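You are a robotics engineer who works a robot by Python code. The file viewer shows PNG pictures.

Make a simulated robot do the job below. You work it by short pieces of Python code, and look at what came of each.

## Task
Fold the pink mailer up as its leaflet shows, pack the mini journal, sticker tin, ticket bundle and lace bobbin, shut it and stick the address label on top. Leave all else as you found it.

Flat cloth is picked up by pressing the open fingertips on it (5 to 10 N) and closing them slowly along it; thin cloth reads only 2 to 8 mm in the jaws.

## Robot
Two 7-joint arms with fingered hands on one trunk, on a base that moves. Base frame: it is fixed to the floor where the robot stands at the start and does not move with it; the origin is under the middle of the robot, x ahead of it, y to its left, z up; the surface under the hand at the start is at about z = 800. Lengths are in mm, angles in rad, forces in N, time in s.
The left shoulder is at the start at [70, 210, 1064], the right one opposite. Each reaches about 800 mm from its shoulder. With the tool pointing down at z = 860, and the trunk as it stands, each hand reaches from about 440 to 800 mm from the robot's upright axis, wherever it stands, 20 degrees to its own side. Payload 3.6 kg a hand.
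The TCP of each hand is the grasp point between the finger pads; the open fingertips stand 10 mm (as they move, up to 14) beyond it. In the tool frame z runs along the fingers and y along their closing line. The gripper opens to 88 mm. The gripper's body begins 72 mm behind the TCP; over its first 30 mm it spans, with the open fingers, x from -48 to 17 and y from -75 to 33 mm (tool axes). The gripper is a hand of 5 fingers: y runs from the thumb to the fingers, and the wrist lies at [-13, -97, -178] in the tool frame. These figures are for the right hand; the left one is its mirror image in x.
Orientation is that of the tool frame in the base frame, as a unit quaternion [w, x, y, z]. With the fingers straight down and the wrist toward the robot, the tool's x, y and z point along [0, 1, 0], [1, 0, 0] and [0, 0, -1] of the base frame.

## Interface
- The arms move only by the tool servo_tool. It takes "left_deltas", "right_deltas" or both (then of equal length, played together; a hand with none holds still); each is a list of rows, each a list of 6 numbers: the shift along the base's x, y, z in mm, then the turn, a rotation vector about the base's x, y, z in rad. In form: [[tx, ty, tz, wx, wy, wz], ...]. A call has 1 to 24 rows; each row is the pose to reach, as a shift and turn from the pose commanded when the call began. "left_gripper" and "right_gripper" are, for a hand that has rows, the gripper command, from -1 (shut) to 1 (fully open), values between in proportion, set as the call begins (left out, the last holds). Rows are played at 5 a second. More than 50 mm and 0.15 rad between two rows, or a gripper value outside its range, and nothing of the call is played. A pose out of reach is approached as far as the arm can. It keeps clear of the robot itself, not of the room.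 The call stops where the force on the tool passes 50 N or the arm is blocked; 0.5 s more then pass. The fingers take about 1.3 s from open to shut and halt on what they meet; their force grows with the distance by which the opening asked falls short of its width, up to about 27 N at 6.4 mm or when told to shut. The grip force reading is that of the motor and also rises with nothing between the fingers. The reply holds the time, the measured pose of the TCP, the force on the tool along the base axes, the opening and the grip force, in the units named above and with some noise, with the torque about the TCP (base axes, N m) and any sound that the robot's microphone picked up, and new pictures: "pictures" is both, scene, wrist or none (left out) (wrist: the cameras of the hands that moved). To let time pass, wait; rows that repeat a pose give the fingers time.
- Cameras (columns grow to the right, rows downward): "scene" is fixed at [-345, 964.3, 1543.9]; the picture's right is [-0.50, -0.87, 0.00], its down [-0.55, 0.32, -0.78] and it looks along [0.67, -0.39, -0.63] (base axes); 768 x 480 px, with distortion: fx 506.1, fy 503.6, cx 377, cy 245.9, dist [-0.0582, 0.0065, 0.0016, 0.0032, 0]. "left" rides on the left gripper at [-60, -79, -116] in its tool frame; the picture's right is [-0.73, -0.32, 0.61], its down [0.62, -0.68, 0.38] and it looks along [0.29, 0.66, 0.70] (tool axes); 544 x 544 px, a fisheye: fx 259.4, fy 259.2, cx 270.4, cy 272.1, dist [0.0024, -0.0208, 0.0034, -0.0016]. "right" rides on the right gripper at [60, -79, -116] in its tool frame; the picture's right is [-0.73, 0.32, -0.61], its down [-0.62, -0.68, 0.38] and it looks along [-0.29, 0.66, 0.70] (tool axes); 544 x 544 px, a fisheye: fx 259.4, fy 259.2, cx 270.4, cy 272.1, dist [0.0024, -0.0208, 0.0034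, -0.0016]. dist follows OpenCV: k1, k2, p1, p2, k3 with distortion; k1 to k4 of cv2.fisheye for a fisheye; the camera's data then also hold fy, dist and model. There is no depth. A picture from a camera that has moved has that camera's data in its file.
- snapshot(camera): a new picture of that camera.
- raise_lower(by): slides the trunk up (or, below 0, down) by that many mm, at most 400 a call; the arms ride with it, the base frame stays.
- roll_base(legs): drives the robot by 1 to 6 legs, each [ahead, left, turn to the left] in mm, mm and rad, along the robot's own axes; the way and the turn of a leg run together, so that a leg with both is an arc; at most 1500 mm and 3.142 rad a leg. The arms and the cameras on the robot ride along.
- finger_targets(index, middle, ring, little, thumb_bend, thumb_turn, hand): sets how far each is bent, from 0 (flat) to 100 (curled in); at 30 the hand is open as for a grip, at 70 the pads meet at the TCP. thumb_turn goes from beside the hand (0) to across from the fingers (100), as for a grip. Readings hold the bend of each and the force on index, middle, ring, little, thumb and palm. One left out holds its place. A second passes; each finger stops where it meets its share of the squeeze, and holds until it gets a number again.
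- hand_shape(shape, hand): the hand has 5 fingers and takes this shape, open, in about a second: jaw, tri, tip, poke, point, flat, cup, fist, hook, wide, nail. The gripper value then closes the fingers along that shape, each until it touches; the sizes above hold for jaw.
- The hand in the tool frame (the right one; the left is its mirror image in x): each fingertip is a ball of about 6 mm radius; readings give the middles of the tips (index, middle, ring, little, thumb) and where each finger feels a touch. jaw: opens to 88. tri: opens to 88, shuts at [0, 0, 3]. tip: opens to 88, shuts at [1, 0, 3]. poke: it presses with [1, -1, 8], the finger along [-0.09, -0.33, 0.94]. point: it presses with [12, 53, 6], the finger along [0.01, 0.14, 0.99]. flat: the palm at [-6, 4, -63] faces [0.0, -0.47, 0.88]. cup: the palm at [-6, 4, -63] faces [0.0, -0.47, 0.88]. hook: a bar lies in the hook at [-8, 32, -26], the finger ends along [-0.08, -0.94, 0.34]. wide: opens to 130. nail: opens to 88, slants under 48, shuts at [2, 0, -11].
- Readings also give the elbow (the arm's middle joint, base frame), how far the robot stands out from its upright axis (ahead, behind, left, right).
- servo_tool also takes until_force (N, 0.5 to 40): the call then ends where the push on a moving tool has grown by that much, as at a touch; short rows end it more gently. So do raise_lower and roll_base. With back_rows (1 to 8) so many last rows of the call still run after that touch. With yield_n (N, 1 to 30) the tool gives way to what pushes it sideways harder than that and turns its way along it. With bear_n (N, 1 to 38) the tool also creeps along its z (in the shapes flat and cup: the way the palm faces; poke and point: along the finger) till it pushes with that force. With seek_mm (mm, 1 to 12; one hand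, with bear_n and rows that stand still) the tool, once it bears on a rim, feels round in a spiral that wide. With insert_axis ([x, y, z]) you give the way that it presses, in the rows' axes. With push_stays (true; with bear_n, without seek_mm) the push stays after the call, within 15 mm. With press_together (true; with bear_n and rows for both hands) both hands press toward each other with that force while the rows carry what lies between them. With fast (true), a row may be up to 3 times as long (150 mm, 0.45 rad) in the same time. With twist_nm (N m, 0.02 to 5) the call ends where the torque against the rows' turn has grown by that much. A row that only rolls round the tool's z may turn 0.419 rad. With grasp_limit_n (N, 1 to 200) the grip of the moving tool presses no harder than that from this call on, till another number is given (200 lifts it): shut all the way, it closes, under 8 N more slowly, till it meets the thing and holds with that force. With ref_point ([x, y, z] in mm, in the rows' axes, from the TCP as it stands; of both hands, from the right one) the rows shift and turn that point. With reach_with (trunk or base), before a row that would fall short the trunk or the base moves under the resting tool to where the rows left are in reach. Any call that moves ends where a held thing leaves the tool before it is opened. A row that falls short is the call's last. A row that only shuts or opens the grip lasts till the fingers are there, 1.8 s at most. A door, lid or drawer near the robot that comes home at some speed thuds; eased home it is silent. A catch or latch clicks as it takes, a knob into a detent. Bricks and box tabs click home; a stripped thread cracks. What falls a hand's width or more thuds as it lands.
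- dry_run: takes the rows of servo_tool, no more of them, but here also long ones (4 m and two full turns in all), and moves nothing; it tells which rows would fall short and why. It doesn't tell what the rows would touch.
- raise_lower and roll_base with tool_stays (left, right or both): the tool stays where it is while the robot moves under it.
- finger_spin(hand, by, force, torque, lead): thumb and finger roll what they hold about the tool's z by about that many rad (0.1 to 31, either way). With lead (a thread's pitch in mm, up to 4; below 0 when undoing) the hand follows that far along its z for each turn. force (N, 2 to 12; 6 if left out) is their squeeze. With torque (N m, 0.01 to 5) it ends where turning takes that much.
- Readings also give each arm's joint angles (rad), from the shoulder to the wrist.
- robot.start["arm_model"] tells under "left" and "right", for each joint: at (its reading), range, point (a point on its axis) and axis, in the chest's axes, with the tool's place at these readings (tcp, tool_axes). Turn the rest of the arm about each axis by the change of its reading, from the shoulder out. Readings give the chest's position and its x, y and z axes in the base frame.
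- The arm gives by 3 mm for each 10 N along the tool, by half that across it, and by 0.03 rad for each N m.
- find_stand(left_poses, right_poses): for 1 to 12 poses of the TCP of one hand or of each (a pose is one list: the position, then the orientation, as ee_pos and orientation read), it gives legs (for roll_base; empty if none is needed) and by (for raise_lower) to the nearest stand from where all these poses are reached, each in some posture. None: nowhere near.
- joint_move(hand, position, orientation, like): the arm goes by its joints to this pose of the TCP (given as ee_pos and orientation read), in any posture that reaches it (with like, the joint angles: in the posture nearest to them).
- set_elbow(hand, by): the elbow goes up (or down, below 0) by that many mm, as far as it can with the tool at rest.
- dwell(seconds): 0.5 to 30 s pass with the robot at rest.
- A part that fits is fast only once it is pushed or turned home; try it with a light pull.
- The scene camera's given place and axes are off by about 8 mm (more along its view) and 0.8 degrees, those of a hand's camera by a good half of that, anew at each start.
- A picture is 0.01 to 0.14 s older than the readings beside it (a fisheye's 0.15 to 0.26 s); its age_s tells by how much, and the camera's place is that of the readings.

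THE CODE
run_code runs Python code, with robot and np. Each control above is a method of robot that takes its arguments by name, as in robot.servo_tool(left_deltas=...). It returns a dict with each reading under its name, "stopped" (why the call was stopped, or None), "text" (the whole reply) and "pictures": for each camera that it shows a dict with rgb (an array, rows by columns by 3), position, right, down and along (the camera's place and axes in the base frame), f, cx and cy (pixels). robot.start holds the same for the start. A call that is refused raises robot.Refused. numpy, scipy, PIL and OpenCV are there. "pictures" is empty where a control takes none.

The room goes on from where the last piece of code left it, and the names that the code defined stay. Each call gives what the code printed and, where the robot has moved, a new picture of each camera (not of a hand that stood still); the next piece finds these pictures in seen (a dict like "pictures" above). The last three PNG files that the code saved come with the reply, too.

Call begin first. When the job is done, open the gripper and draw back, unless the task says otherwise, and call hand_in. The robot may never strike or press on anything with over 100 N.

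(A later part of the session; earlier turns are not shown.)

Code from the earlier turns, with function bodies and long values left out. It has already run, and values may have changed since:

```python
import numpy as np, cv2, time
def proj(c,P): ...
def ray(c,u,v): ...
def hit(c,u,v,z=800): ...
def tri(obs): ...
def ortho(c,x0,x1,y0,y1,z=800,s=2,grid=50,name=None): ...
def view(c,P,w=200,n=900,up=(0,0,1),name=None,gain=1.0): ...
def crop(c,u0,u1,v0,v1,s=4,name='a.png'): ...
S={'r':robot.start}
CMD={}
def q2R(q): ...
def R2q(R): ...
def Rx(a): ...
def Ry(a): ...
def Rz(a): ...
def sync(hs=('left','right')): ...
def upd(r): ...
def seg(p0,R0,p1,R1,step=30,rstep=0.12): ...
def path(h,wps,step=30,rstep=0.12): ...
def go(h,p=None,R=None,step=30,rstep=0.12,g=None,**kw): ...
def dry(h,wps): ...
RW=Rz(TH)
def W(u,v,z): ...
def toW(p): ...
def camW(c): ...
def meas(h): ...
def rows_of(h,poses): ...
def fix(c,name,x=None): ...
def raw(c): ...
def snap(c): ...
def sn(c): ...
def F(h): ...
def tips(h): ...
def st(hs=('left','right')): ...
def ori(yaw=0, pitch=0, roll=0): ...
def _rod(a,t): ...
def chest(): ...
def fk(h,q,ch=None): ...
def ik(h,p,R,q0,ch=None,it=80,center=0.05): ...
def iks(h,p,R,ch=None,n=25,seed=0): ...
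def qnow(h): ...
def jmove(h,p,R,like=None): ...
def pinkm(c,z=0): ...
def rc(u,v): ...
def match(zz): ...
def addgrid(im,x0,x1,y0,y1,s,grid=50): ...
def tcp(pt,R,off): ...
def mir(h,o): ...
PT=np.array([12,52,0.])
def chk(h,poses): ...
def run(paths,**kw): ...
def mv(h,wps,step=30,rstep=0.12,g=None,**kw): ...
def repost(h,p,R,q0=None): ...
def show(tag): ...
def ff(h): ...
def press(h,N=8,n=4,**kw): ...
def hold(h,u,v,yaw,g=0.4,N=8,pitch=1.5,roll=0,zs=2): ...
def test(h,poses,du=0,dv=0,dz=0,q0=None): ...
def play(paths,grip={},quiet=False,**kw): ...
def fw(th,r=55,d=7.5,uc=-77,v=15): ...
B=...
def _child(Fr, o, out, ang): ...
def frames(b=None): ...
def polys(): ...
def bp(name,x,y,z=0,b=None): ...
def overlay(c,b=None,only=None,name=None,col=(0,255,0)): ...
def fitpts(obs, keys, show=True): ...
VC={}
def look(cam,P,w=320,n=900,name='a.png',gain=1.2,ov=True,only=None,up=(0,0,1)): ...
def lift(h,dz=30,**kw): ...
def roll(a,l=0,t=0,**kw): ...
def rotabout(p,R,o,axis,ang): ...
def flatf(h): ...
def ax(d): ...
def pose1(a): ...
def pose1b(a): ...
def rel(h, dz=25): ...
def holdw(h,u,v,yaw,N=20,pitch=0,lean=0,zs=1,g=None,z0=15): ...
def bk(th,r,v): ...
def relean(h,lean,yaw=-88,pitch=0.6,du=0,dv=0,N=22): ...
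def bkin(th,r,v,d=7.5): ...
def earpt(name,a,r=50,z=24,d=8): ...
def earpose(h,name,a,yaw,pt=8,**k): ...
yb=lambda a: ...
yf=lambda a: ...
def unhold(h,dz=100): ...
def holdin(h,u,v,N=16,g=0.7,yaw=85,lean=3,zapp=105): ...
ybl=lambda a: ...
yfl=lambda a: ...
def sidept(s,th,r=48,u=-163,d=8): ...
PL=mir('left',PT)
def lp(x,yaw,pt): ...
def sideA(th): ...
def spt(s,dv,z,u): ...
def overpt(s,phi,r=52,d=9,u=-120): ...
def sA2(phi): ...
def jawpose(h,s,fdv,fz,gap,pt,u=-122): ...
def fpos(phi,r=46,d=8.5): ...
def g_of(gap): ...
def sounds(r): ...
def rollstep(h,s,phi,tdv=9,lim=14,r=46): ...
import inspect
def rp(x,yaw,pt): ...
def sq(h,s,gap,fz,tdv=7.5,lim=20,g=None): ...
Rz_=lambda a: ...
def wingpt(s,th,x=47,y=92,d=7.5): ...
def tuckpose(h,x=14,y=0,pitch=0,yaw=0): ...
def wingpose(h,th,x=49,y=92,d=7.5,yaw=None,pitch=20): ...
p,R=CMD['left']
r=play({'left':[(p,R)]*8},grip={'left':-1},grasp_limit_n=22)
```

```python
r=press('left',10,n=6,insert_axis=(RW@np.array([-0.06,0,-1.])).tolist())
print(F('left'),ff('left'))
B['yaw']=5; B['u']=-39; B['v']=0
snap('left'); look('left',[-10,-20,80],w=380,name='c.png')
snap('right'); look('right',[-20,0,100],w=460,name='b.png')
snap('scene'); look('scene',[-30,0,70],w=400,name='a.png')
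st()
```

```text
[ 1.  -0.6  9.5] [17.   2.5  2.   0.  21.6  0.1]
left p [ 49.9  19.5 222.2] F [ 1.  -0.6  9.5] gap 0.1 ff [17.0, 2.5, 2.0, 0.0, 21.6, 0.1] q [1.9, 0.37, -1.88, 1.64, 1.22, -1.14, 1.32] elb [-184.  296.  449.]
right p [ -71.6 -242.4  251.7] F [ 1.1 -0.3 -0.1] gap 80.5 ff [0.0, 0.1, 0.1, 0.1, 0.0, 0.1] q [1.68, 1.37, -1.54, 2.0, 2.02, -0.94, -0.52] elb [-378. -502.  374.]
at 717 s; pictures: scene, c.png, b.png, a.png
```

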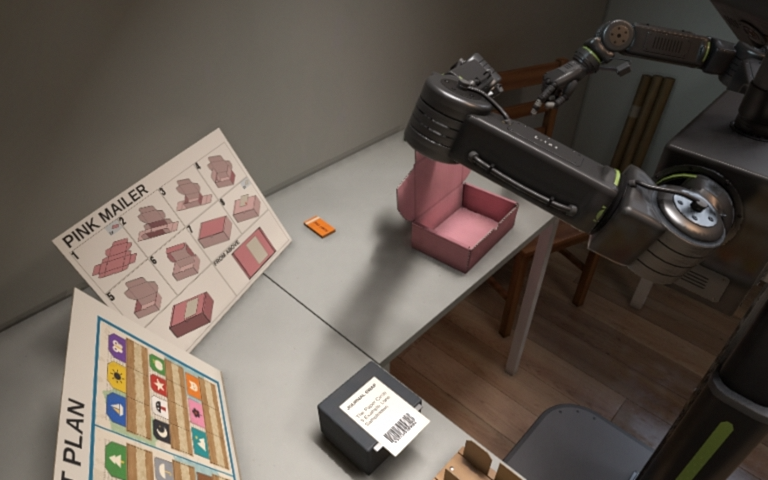

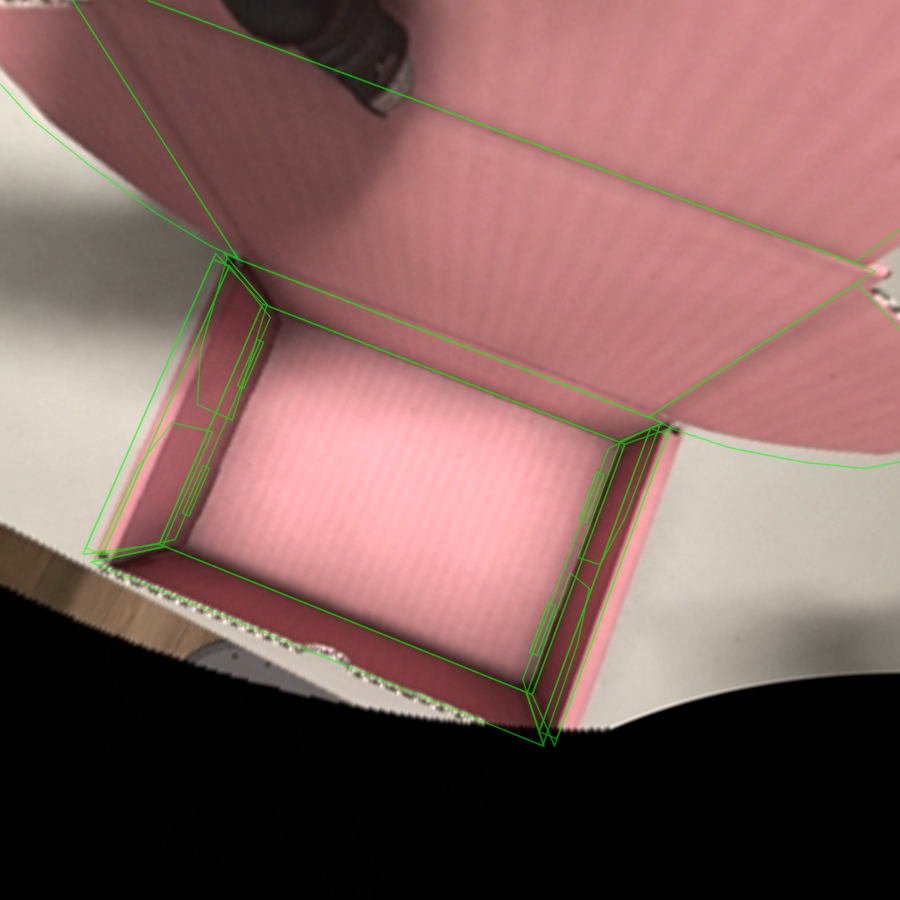

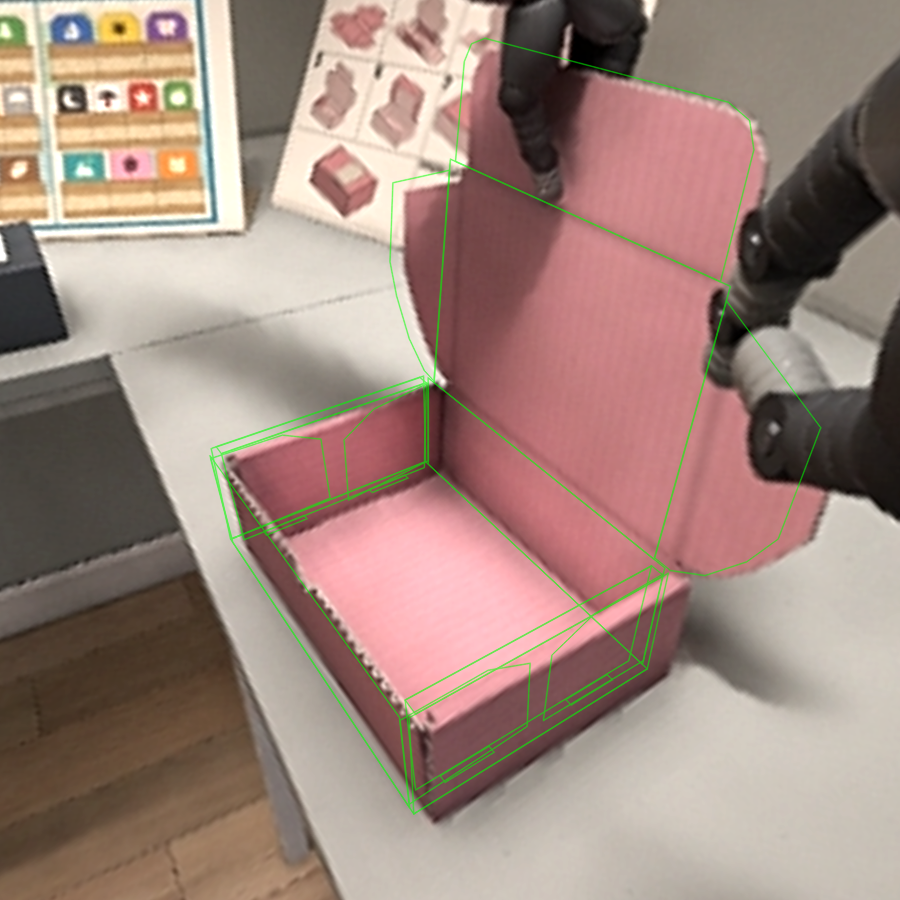

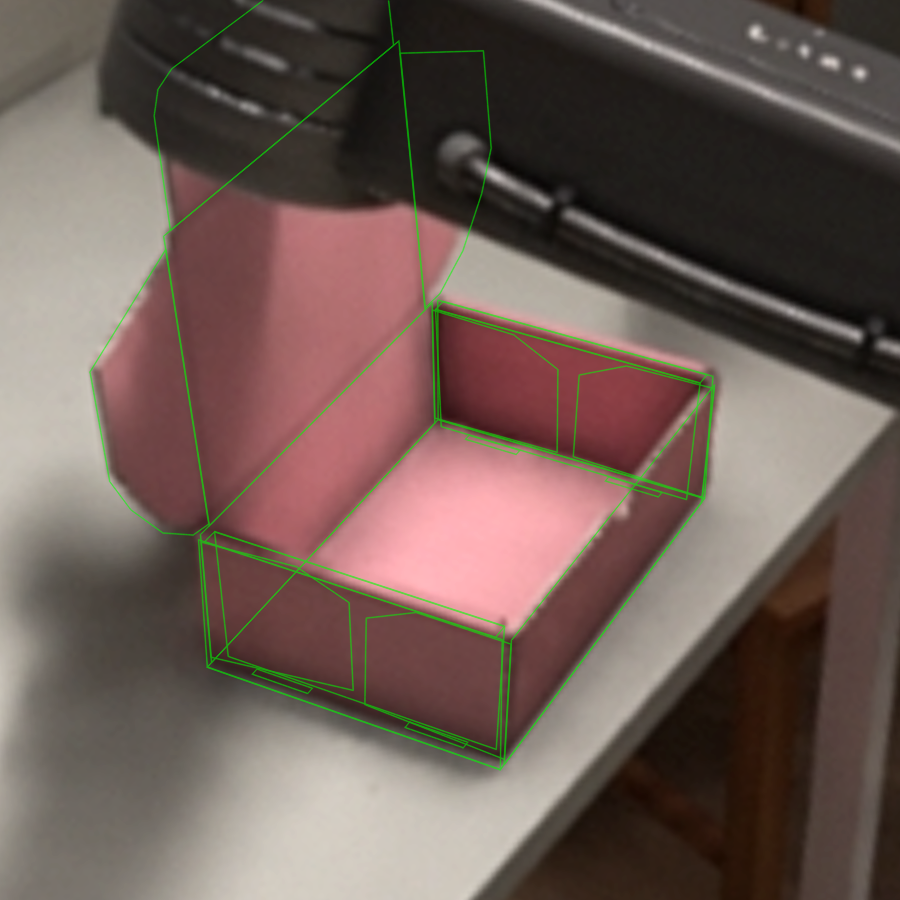

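```python
obs=[(VC['b'],435,823,'base',-72,-108.5),(VC['b'],668,672,'base',72,-108.5),(VC['b'],226,462,'front',68,-105),(VC['b'],461,175,'lid',140,98),
(VC['a'],503,757,'base',-72,108.5),(VC['a'],708,495,'base',-72,-108.5),(VC['a'],210,660,'base',72,108.5),(VC['a'],167,237,'lid',140,98),(VC['c'],889,272,'lid',140,-98),(VC['c'],680,430,'back',70,-108)]
fitpts(obs,['u','v','yaw','lid'])
p0=wingpose('right',-8,x=95); p1=wingpose('right',-8,x=50)
print(wingpt('r',-8,95),wingpt('r',-8,50))
mv('right',[(p0[0]+[0,-15,40],p0[1]),p0],step=20)
snap('left'); look('left',wingpt('r',10,40),w=260,name='c.png')
snap('right'); look('right',wingpt('r',10,40),w=260,name='b.png')
st()
```

```text
{'u': -35.3, 'v': -6.7, 'yaw': 5.3, 'lid': -3.7} res [2.7 3.7 4.1 7.3 0.3 4.1 1.6 4.  3.4 4. ]
[  83.2 -187.6  161. ] [  72.9 -143.8  161.5]
left p [ 49.5  19.8 222.2] F [ 0.9 -1.1  9. ] gap 0.1 ff [18.4, 2.6, 1.9, 0.0, 22.6, 0.1] q [1.89, 0.37, -1.89, 1.65, 1.21, -1.14, 1.34] elb [-180.  298.  453.]
right p [  88.5 -236.8  143.5] F [ 0.6 -0.2  0. ] gap 80.5 ff [0.0, 0.0, 0.0, 0.1, 0.1, 0.0] q [1.4, 0.66, -1.54, 0.71, 2.55, -1.35, -1.61] elb [-208. -373.  325.]
at 720 s; pictures: scene, right, c.png, b.png
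```

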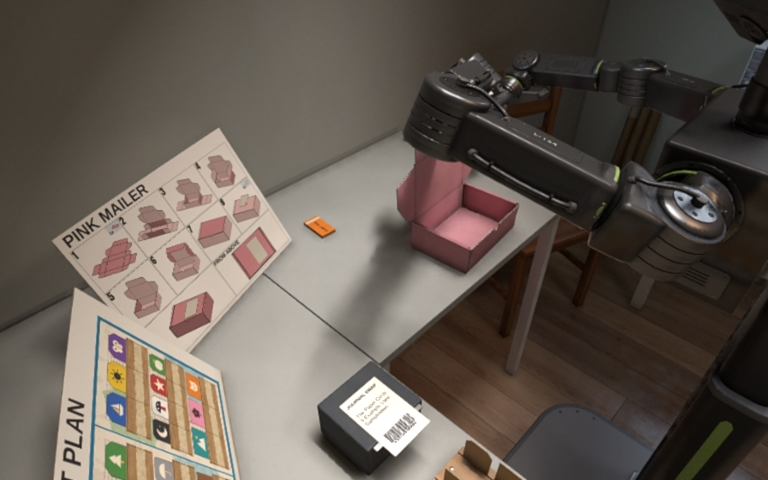

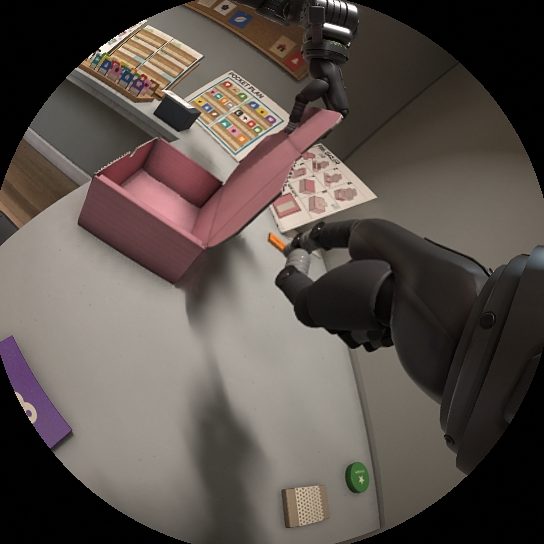

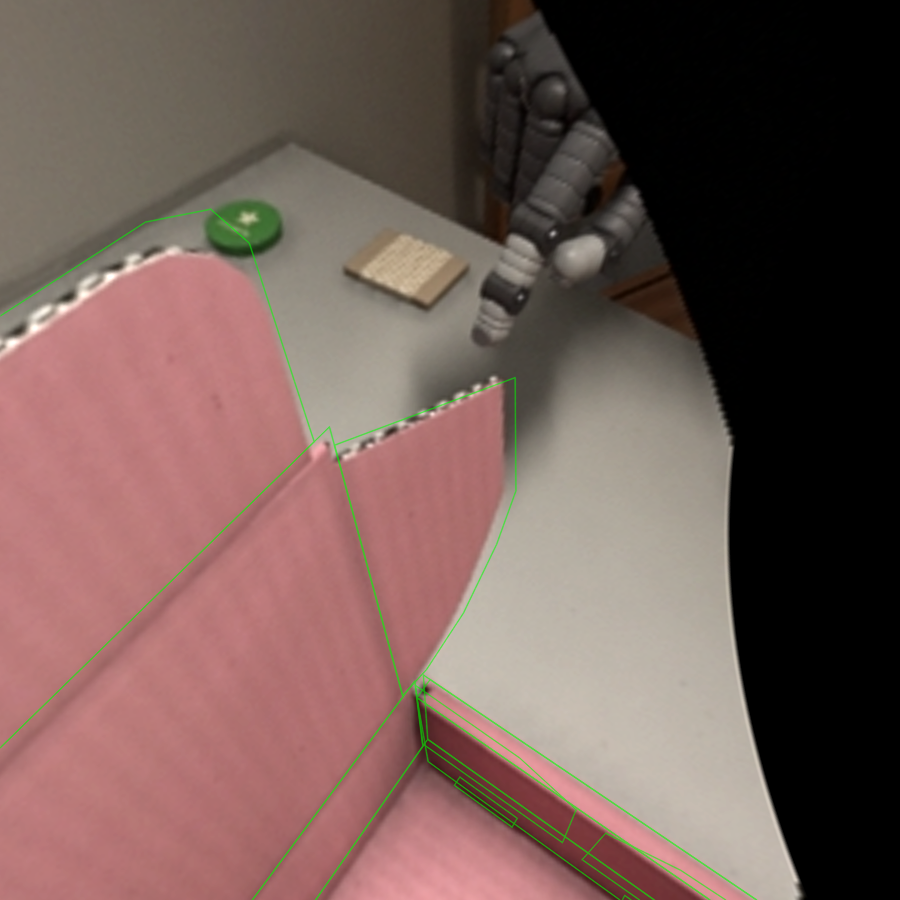

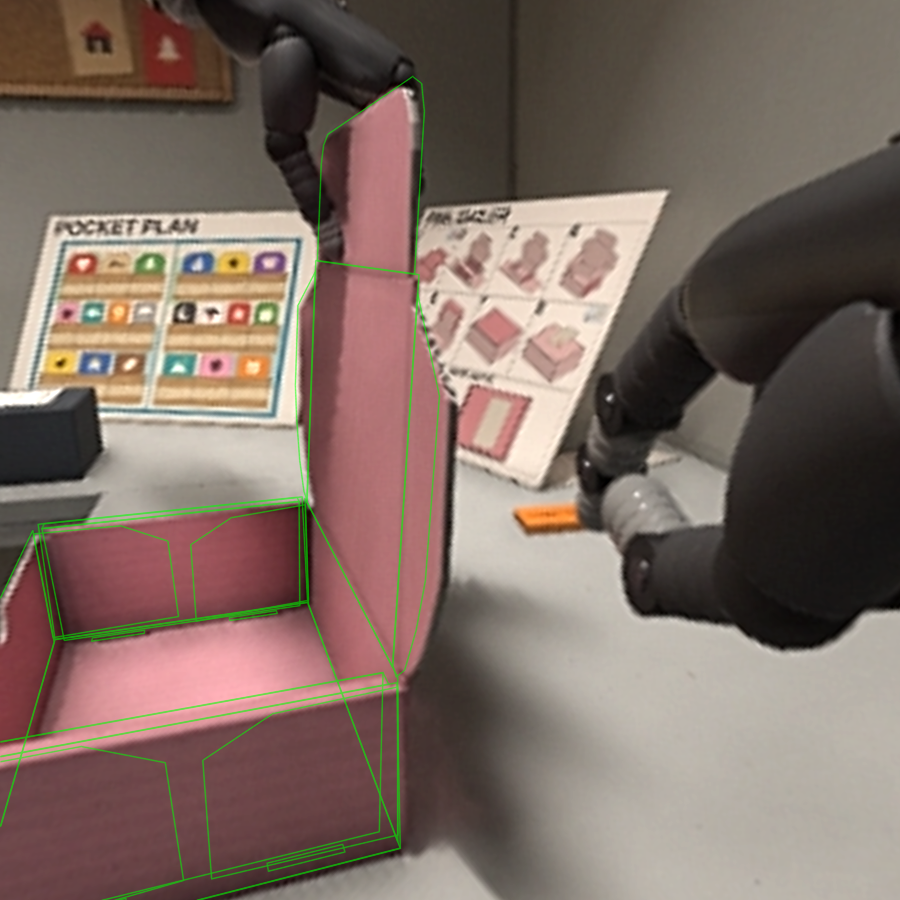

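```python
B['wr']=7
r=mv('right',[wingpose('right',-8,x=49)],step=8,until_force=2)
print(F('right'),ff('right'))
def sweep(h,ths,**kw):
    o='left' if h=='right' else 'right'
    for th in ths:
        r=mv(h,[wingpose(h,th,**kw)],step=5,rstep=0.05)
        print(th,tips(h)[0],F(h),ff(h),F(o))
        if r['stopped'] or r.get('short') or np.linalg.norm(F(h))>9: print('break'); break
        B['w'+h[0]]=th
sweep('right',[10,25,40,55,70,90])
snap('left'); look('left',wingpt('r',90,20),w=260,name='c.png')
snap('right'); look('right',wingpt('r',90,20),w=260,name='b.png')
st()
```

```text
[0.2 0.1 0. ] [0.1 0.1 0.2 0.1 0.  0.1]
10 [  59.1 -145.8  162.5] [-0.   0.6 -0.8] [0.3 0.  0.  0.  0.1 0. ] [ 0.2 -2.1  9.9]
25 [  45.  -144.1  164. ] [ 1.8  0.9 -0.1] [1.  0.1 0.1 0.  0.  0. ] [ 0.8 -2.4 10.1]
40 [  31.2 -140.8  164.9] [ 1.3 -0.2 -0.5] [1.2 0.  0.  0.  0.  0. ] [ 0.2 -2.  10.7]
55 [  20.6 -134.5  166.9] [ 2.  -1.1 -0.1] [2.  0.1 0.  0.1 0.1 0.1] [-0.5 -0.8 10.1]
70 [  14.4 -124.9  167.5] [ 1.1 -2.3 -0.6] [2.3 0.1 0.  0.  0.  0. ] [-0.5 -1.2  9.7]
90 [   6.2 -110.9  167.7] [ 2.7 -3.7  0.8] [4.4 0.  0.1 0.  0.1 0. ] [-2.2  2.8  9.6]
left p [ 50.4  20.2 218.9] F [-2.2  2.8  9.6] gap 0.1 ff [11.0, 0.7, 5.0, 5.7, 25.0, 0.0] q [1.89, 0.37, -1.88, 1.64, 1.22, -1.14, 1.32] elb [-179.  299.  450.]
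right p [  -2.5 -160.1  150.3] F [ 2.7 -3.7  0.8] gap 80.3 ff [4.4, 0.0, 0.1, 0.0, 0.1, 0.0] q [1.49, 1.06, -1.72, 1.73, 2.3, -0.57, -1.0] elb [-289. -458.  347.]
at 731 s; pictures: scene, right, left, c.png, b.png
```

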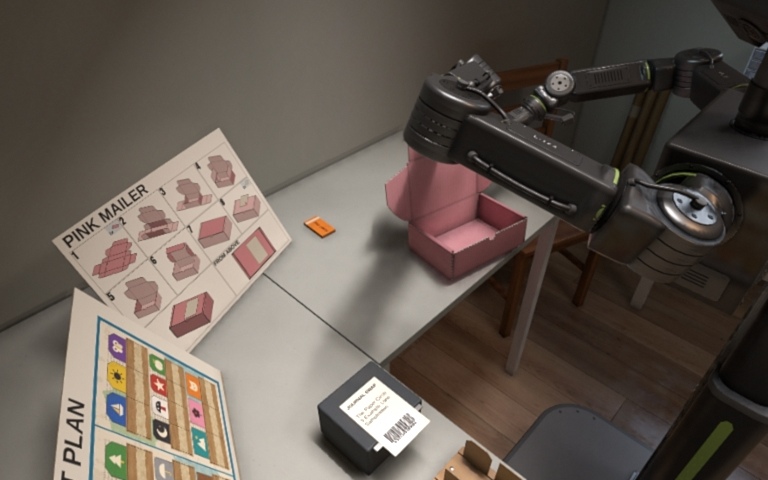

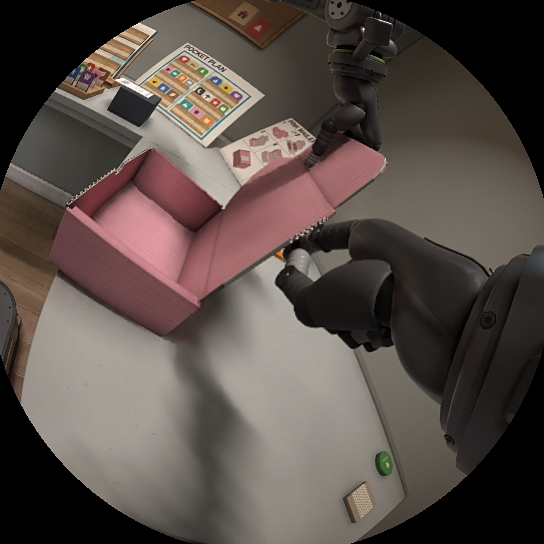

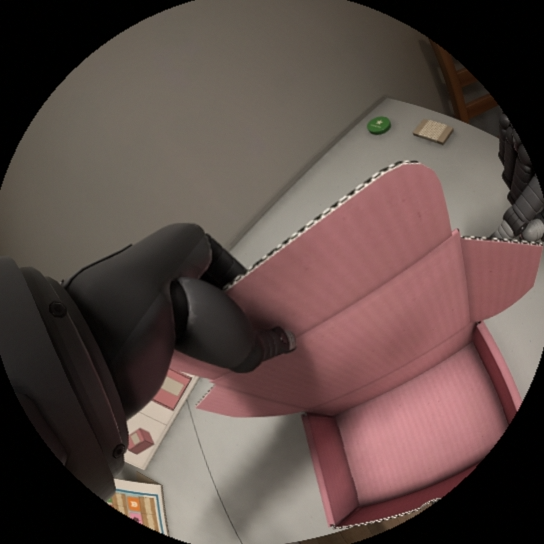

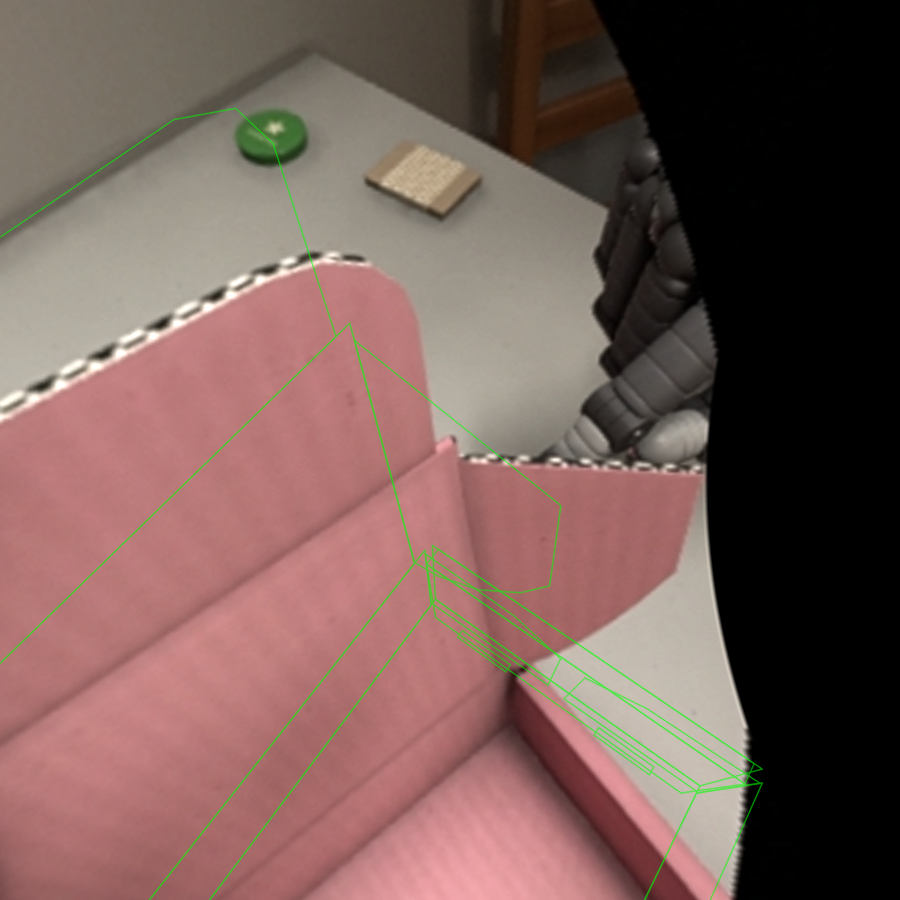

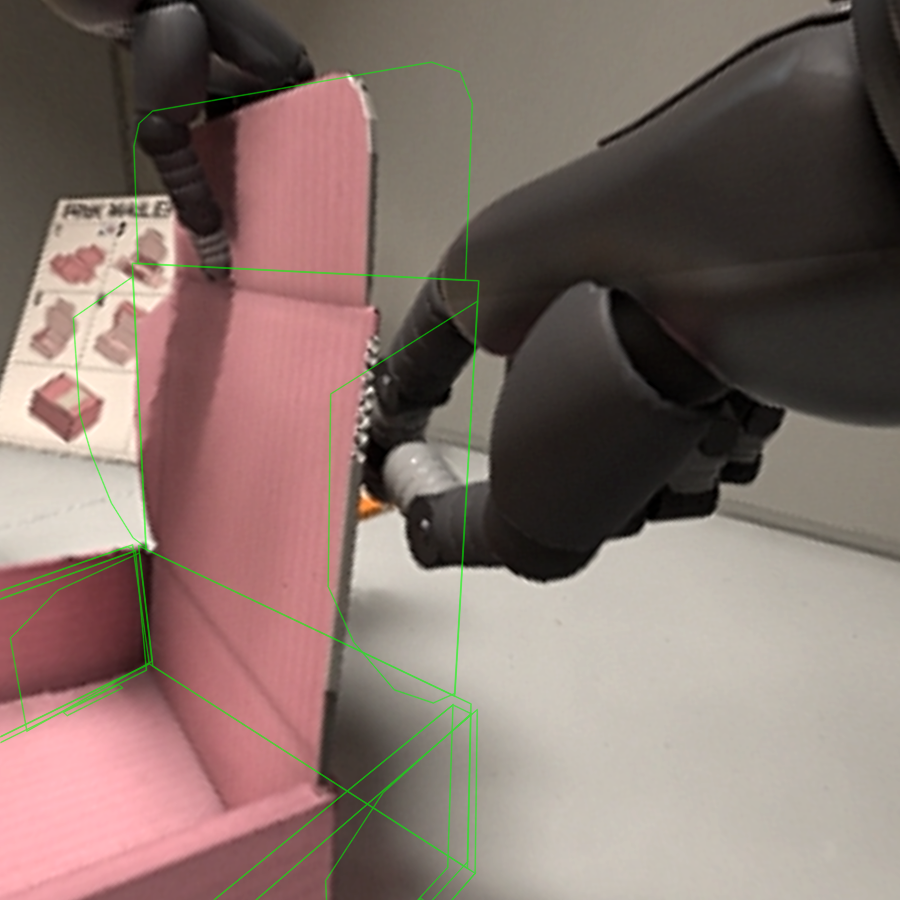

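```python
B.update(yaw=-12,u=-55,v=20,wr=50,lid=-7)
snap('scene'); look('scene',[-30,0,70],w=400,name='a.png')
look('right',[-20,0,100],w=460,name='b.png')
look('left',[-10,-20,80],w=380,name='c.png')
```

```text
at 731 s; pictures: a.png, b.png, c.png
```

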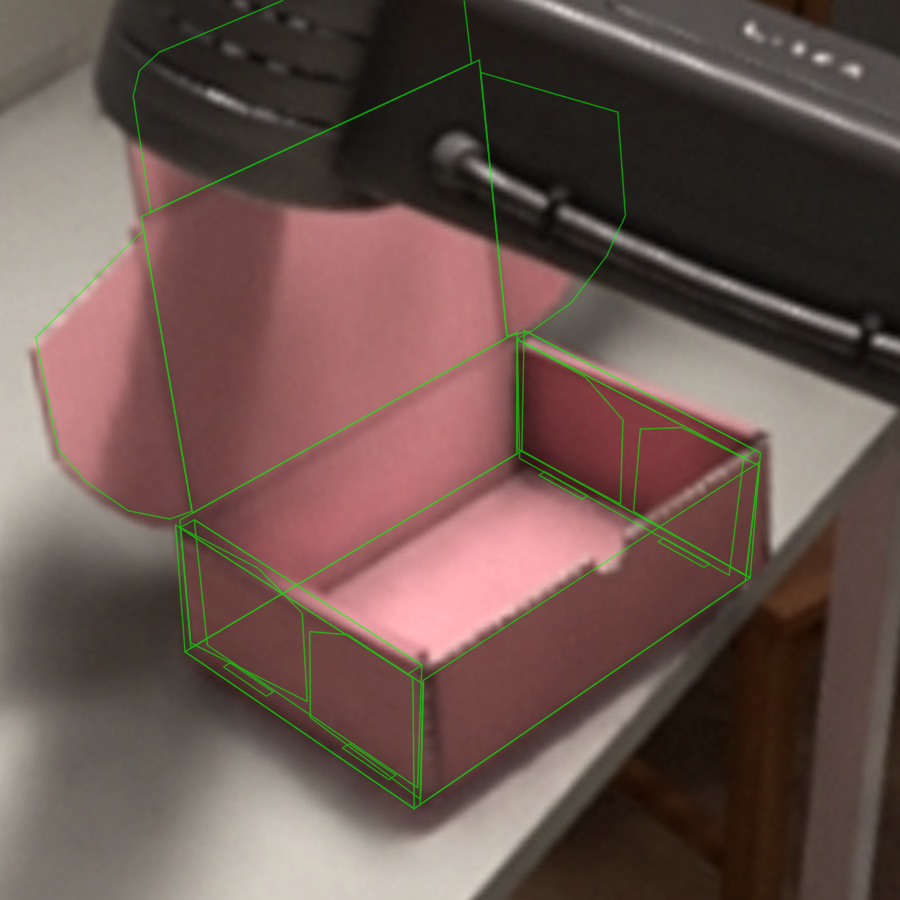

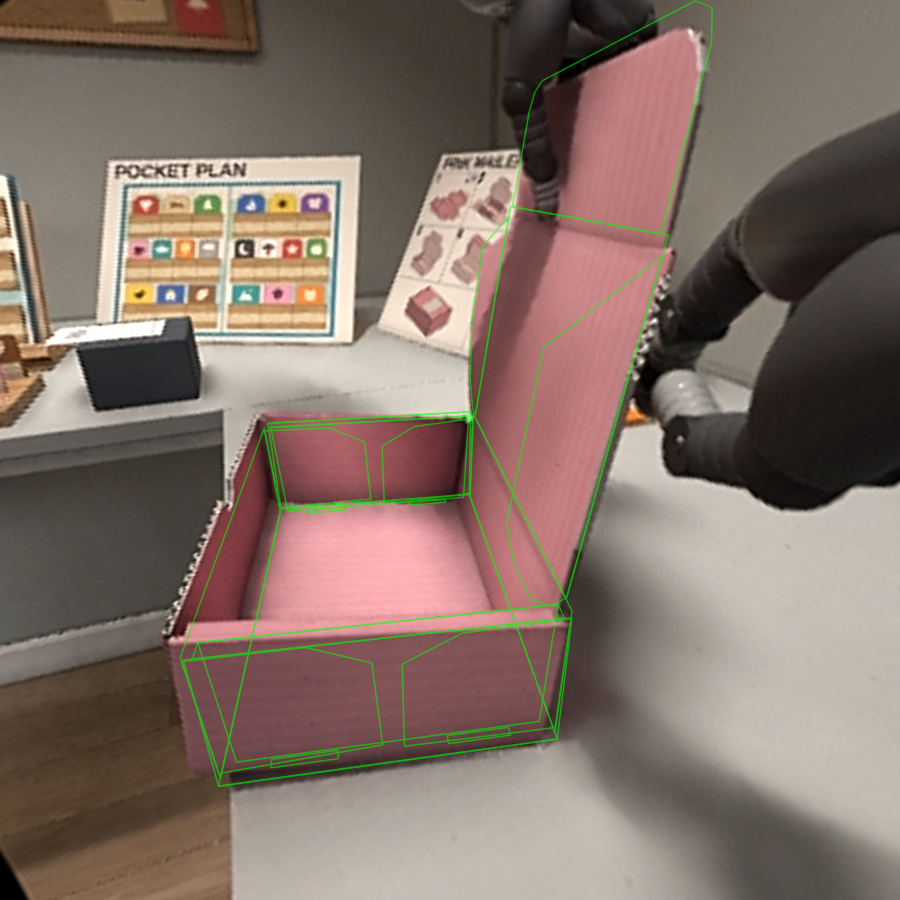

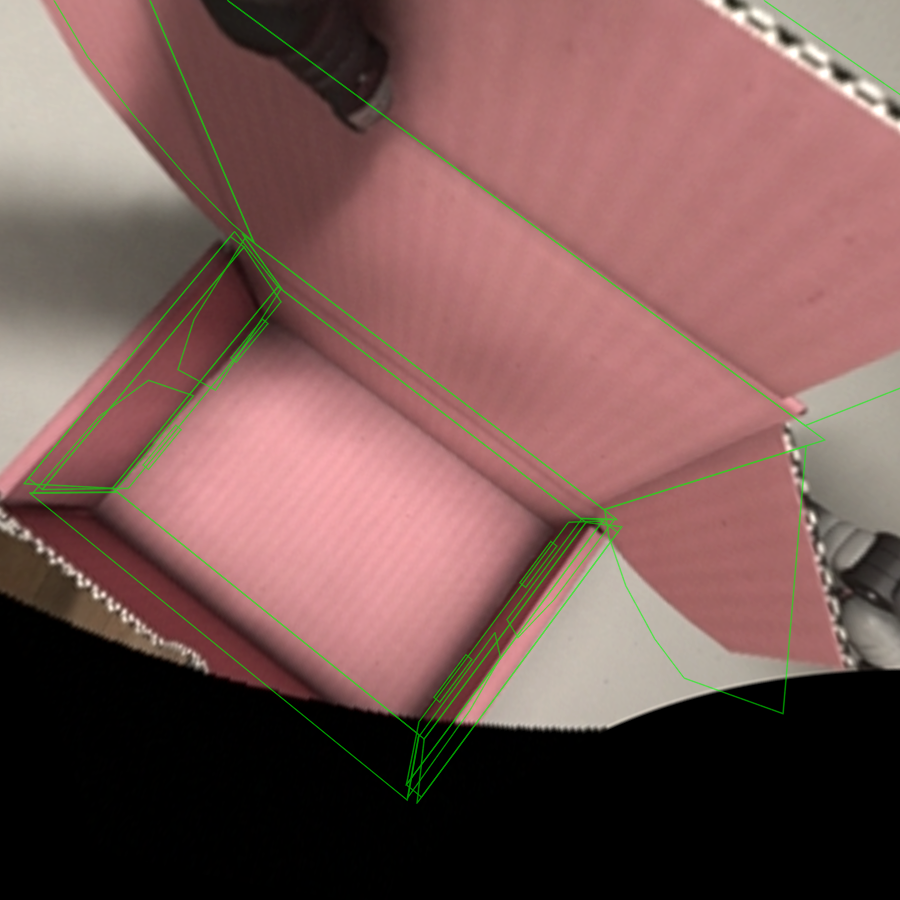

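```python
r=press('left',3,n=4,insert_axis=[0,0,-1])
print(F('left'),F('right'))
sync(); p,R=CMD['right']
mv('right',[(p+[22,-30,0],R),(p+[30,-80,20],R)],step=8)
r=press('left',1,n=4,insert_axis=[0,0,-1])
sync(['left']); p,R=CMD['left']
r=play({'left':seg(p,R,np.array([p[0]-4,p[1],226.5]),R,2)})
print(F('left'),ff('left'))
snap('scene'); look('scene',[-30,0,70],w=400,name='a.png')
snap('right'); look('right',[-20,0,100],w=460,name='b.png')
st()
```

```text
[-1.6  2.3  2.3] [ 1.7 -3.1 -0.8]
[0.5 0.2 1. ] [14.   1.3  2.5  0.2 17.8  0.1]
left p [ 46.   20.3 224.2] F [0.5 0.2 1. ] gap 0.1 ff [14.0, 1.3, 2.5, 0.2, 17.8, 0.1] q [1.89, 0.38, -1.88, 1.67, 1.2, -1.15, 1.35] elb [-178.  299.  455.]
right p [  27.7 -236.9  169.5] F [0.3 0.6 0.5] gap 0.0 ff [0.0, 0.0, 0.0, 0.0, 0.1, 0.1] q [1.42, 1.09, -1.58, 1.48, 2.43, -0.84, -1.22] elb [-297. -468.  347.]
at 738 s; pictures: scene, right, left, a.png, b.png
```

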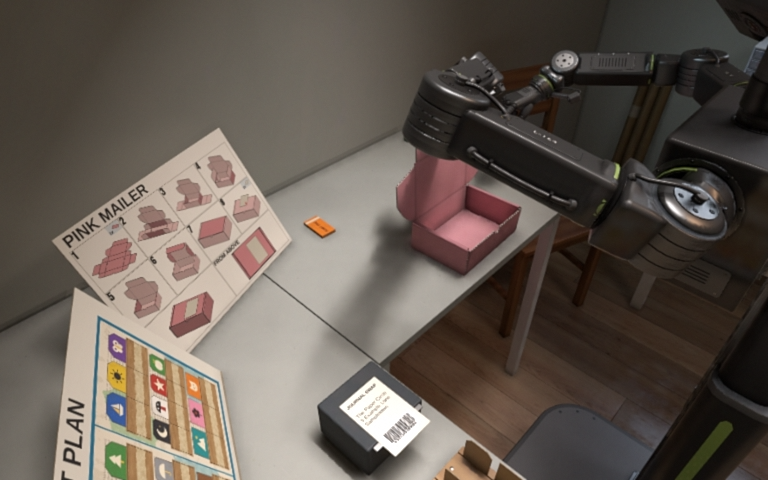

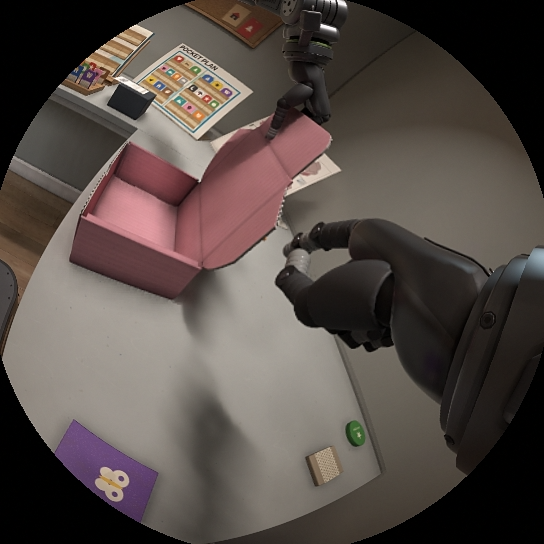

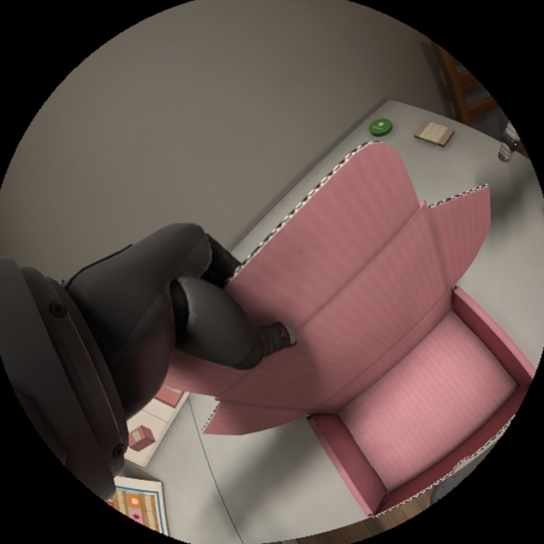

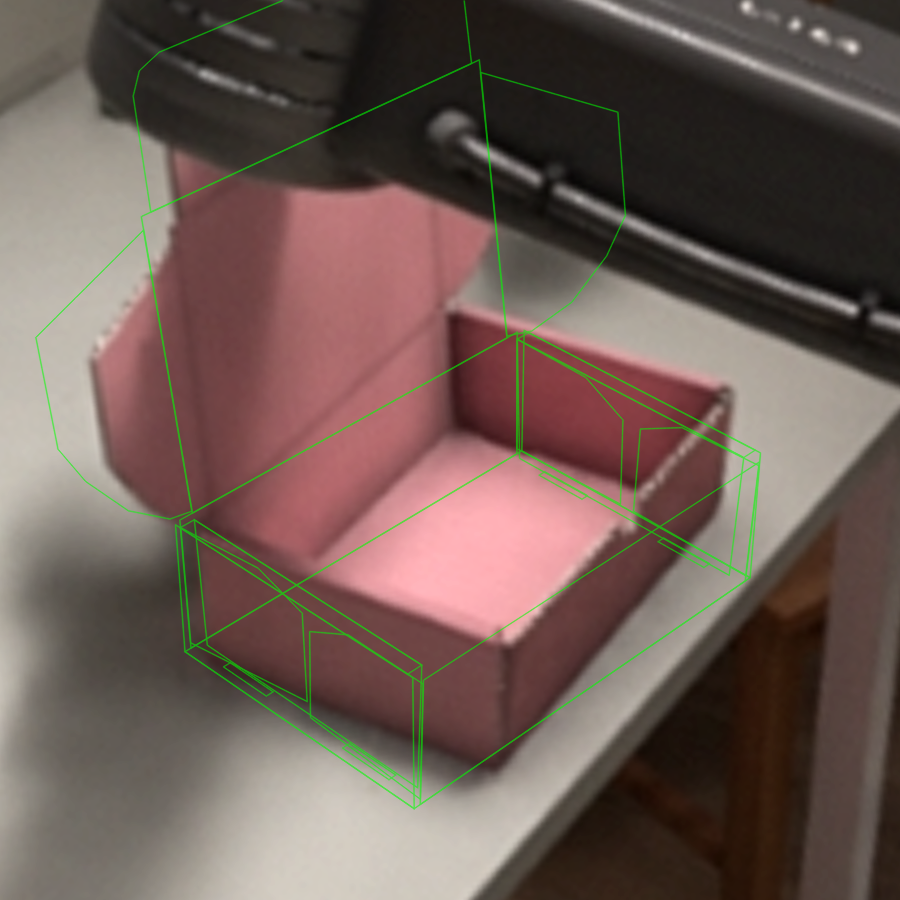

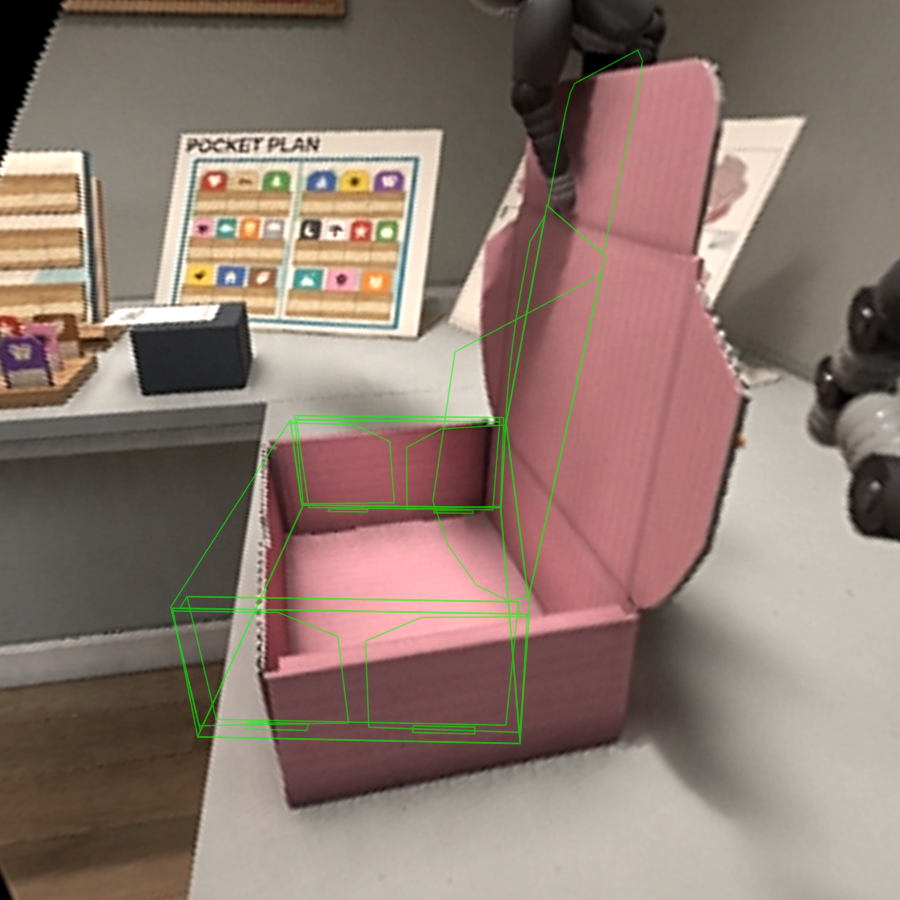

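```python
sync(); p,R=CMD['left']
play({'left':[(p,R)]*4},grip={'left':g_of(34)})
sync(['left']); p,R=CMD['left']
mv('left',[(p+[2,0,34],R)],step=10)
mv('right',[([-60,-220,170],ori(70,5))],step=25)
for i in range(2): upd(robot.hand_shape(shape='jaw',hand='right'))
p,R=CMD['right']; play({'right':[(p,R)]*3},grip={'right':g_of(40)})
B.update(yaw=3,u=-42,v=0,wr=10,lid=-4)
snap('scene'); look('scene',[-30,0,70],w=400,name='a.png')
snap('right'); look('right',[-20,0,100],w=460,name='b.png')
snap('left'); look('left',[0,-20,120],w=420,name='c.png')
st()
```

```text
left p [ 47.7  20.  260.2] F [ 0.9 -0.4  0.7] gap 35.3 ff [0.1, 0.0, 0.1, 0.0, 0.0, 0.1] q [1.92, 0.38, -1.84, 1.64, 1.25, -1.19, 1.3] elb [-182.  302.  471.]
right p [ -60.  -221.5  169.7] F [0.1 0.1 0.2] gap 41.3 ff [0.0, 0.0, 0.1, 0.0, 0.0, 0.0] q [1.58, 1.23, -1.7, 1.9, 2.0, -0.86, -0.75] elb [-334. -485.  373.]
at 747 s; pictures: scene, right, left, a.png, b.png, c.png
```

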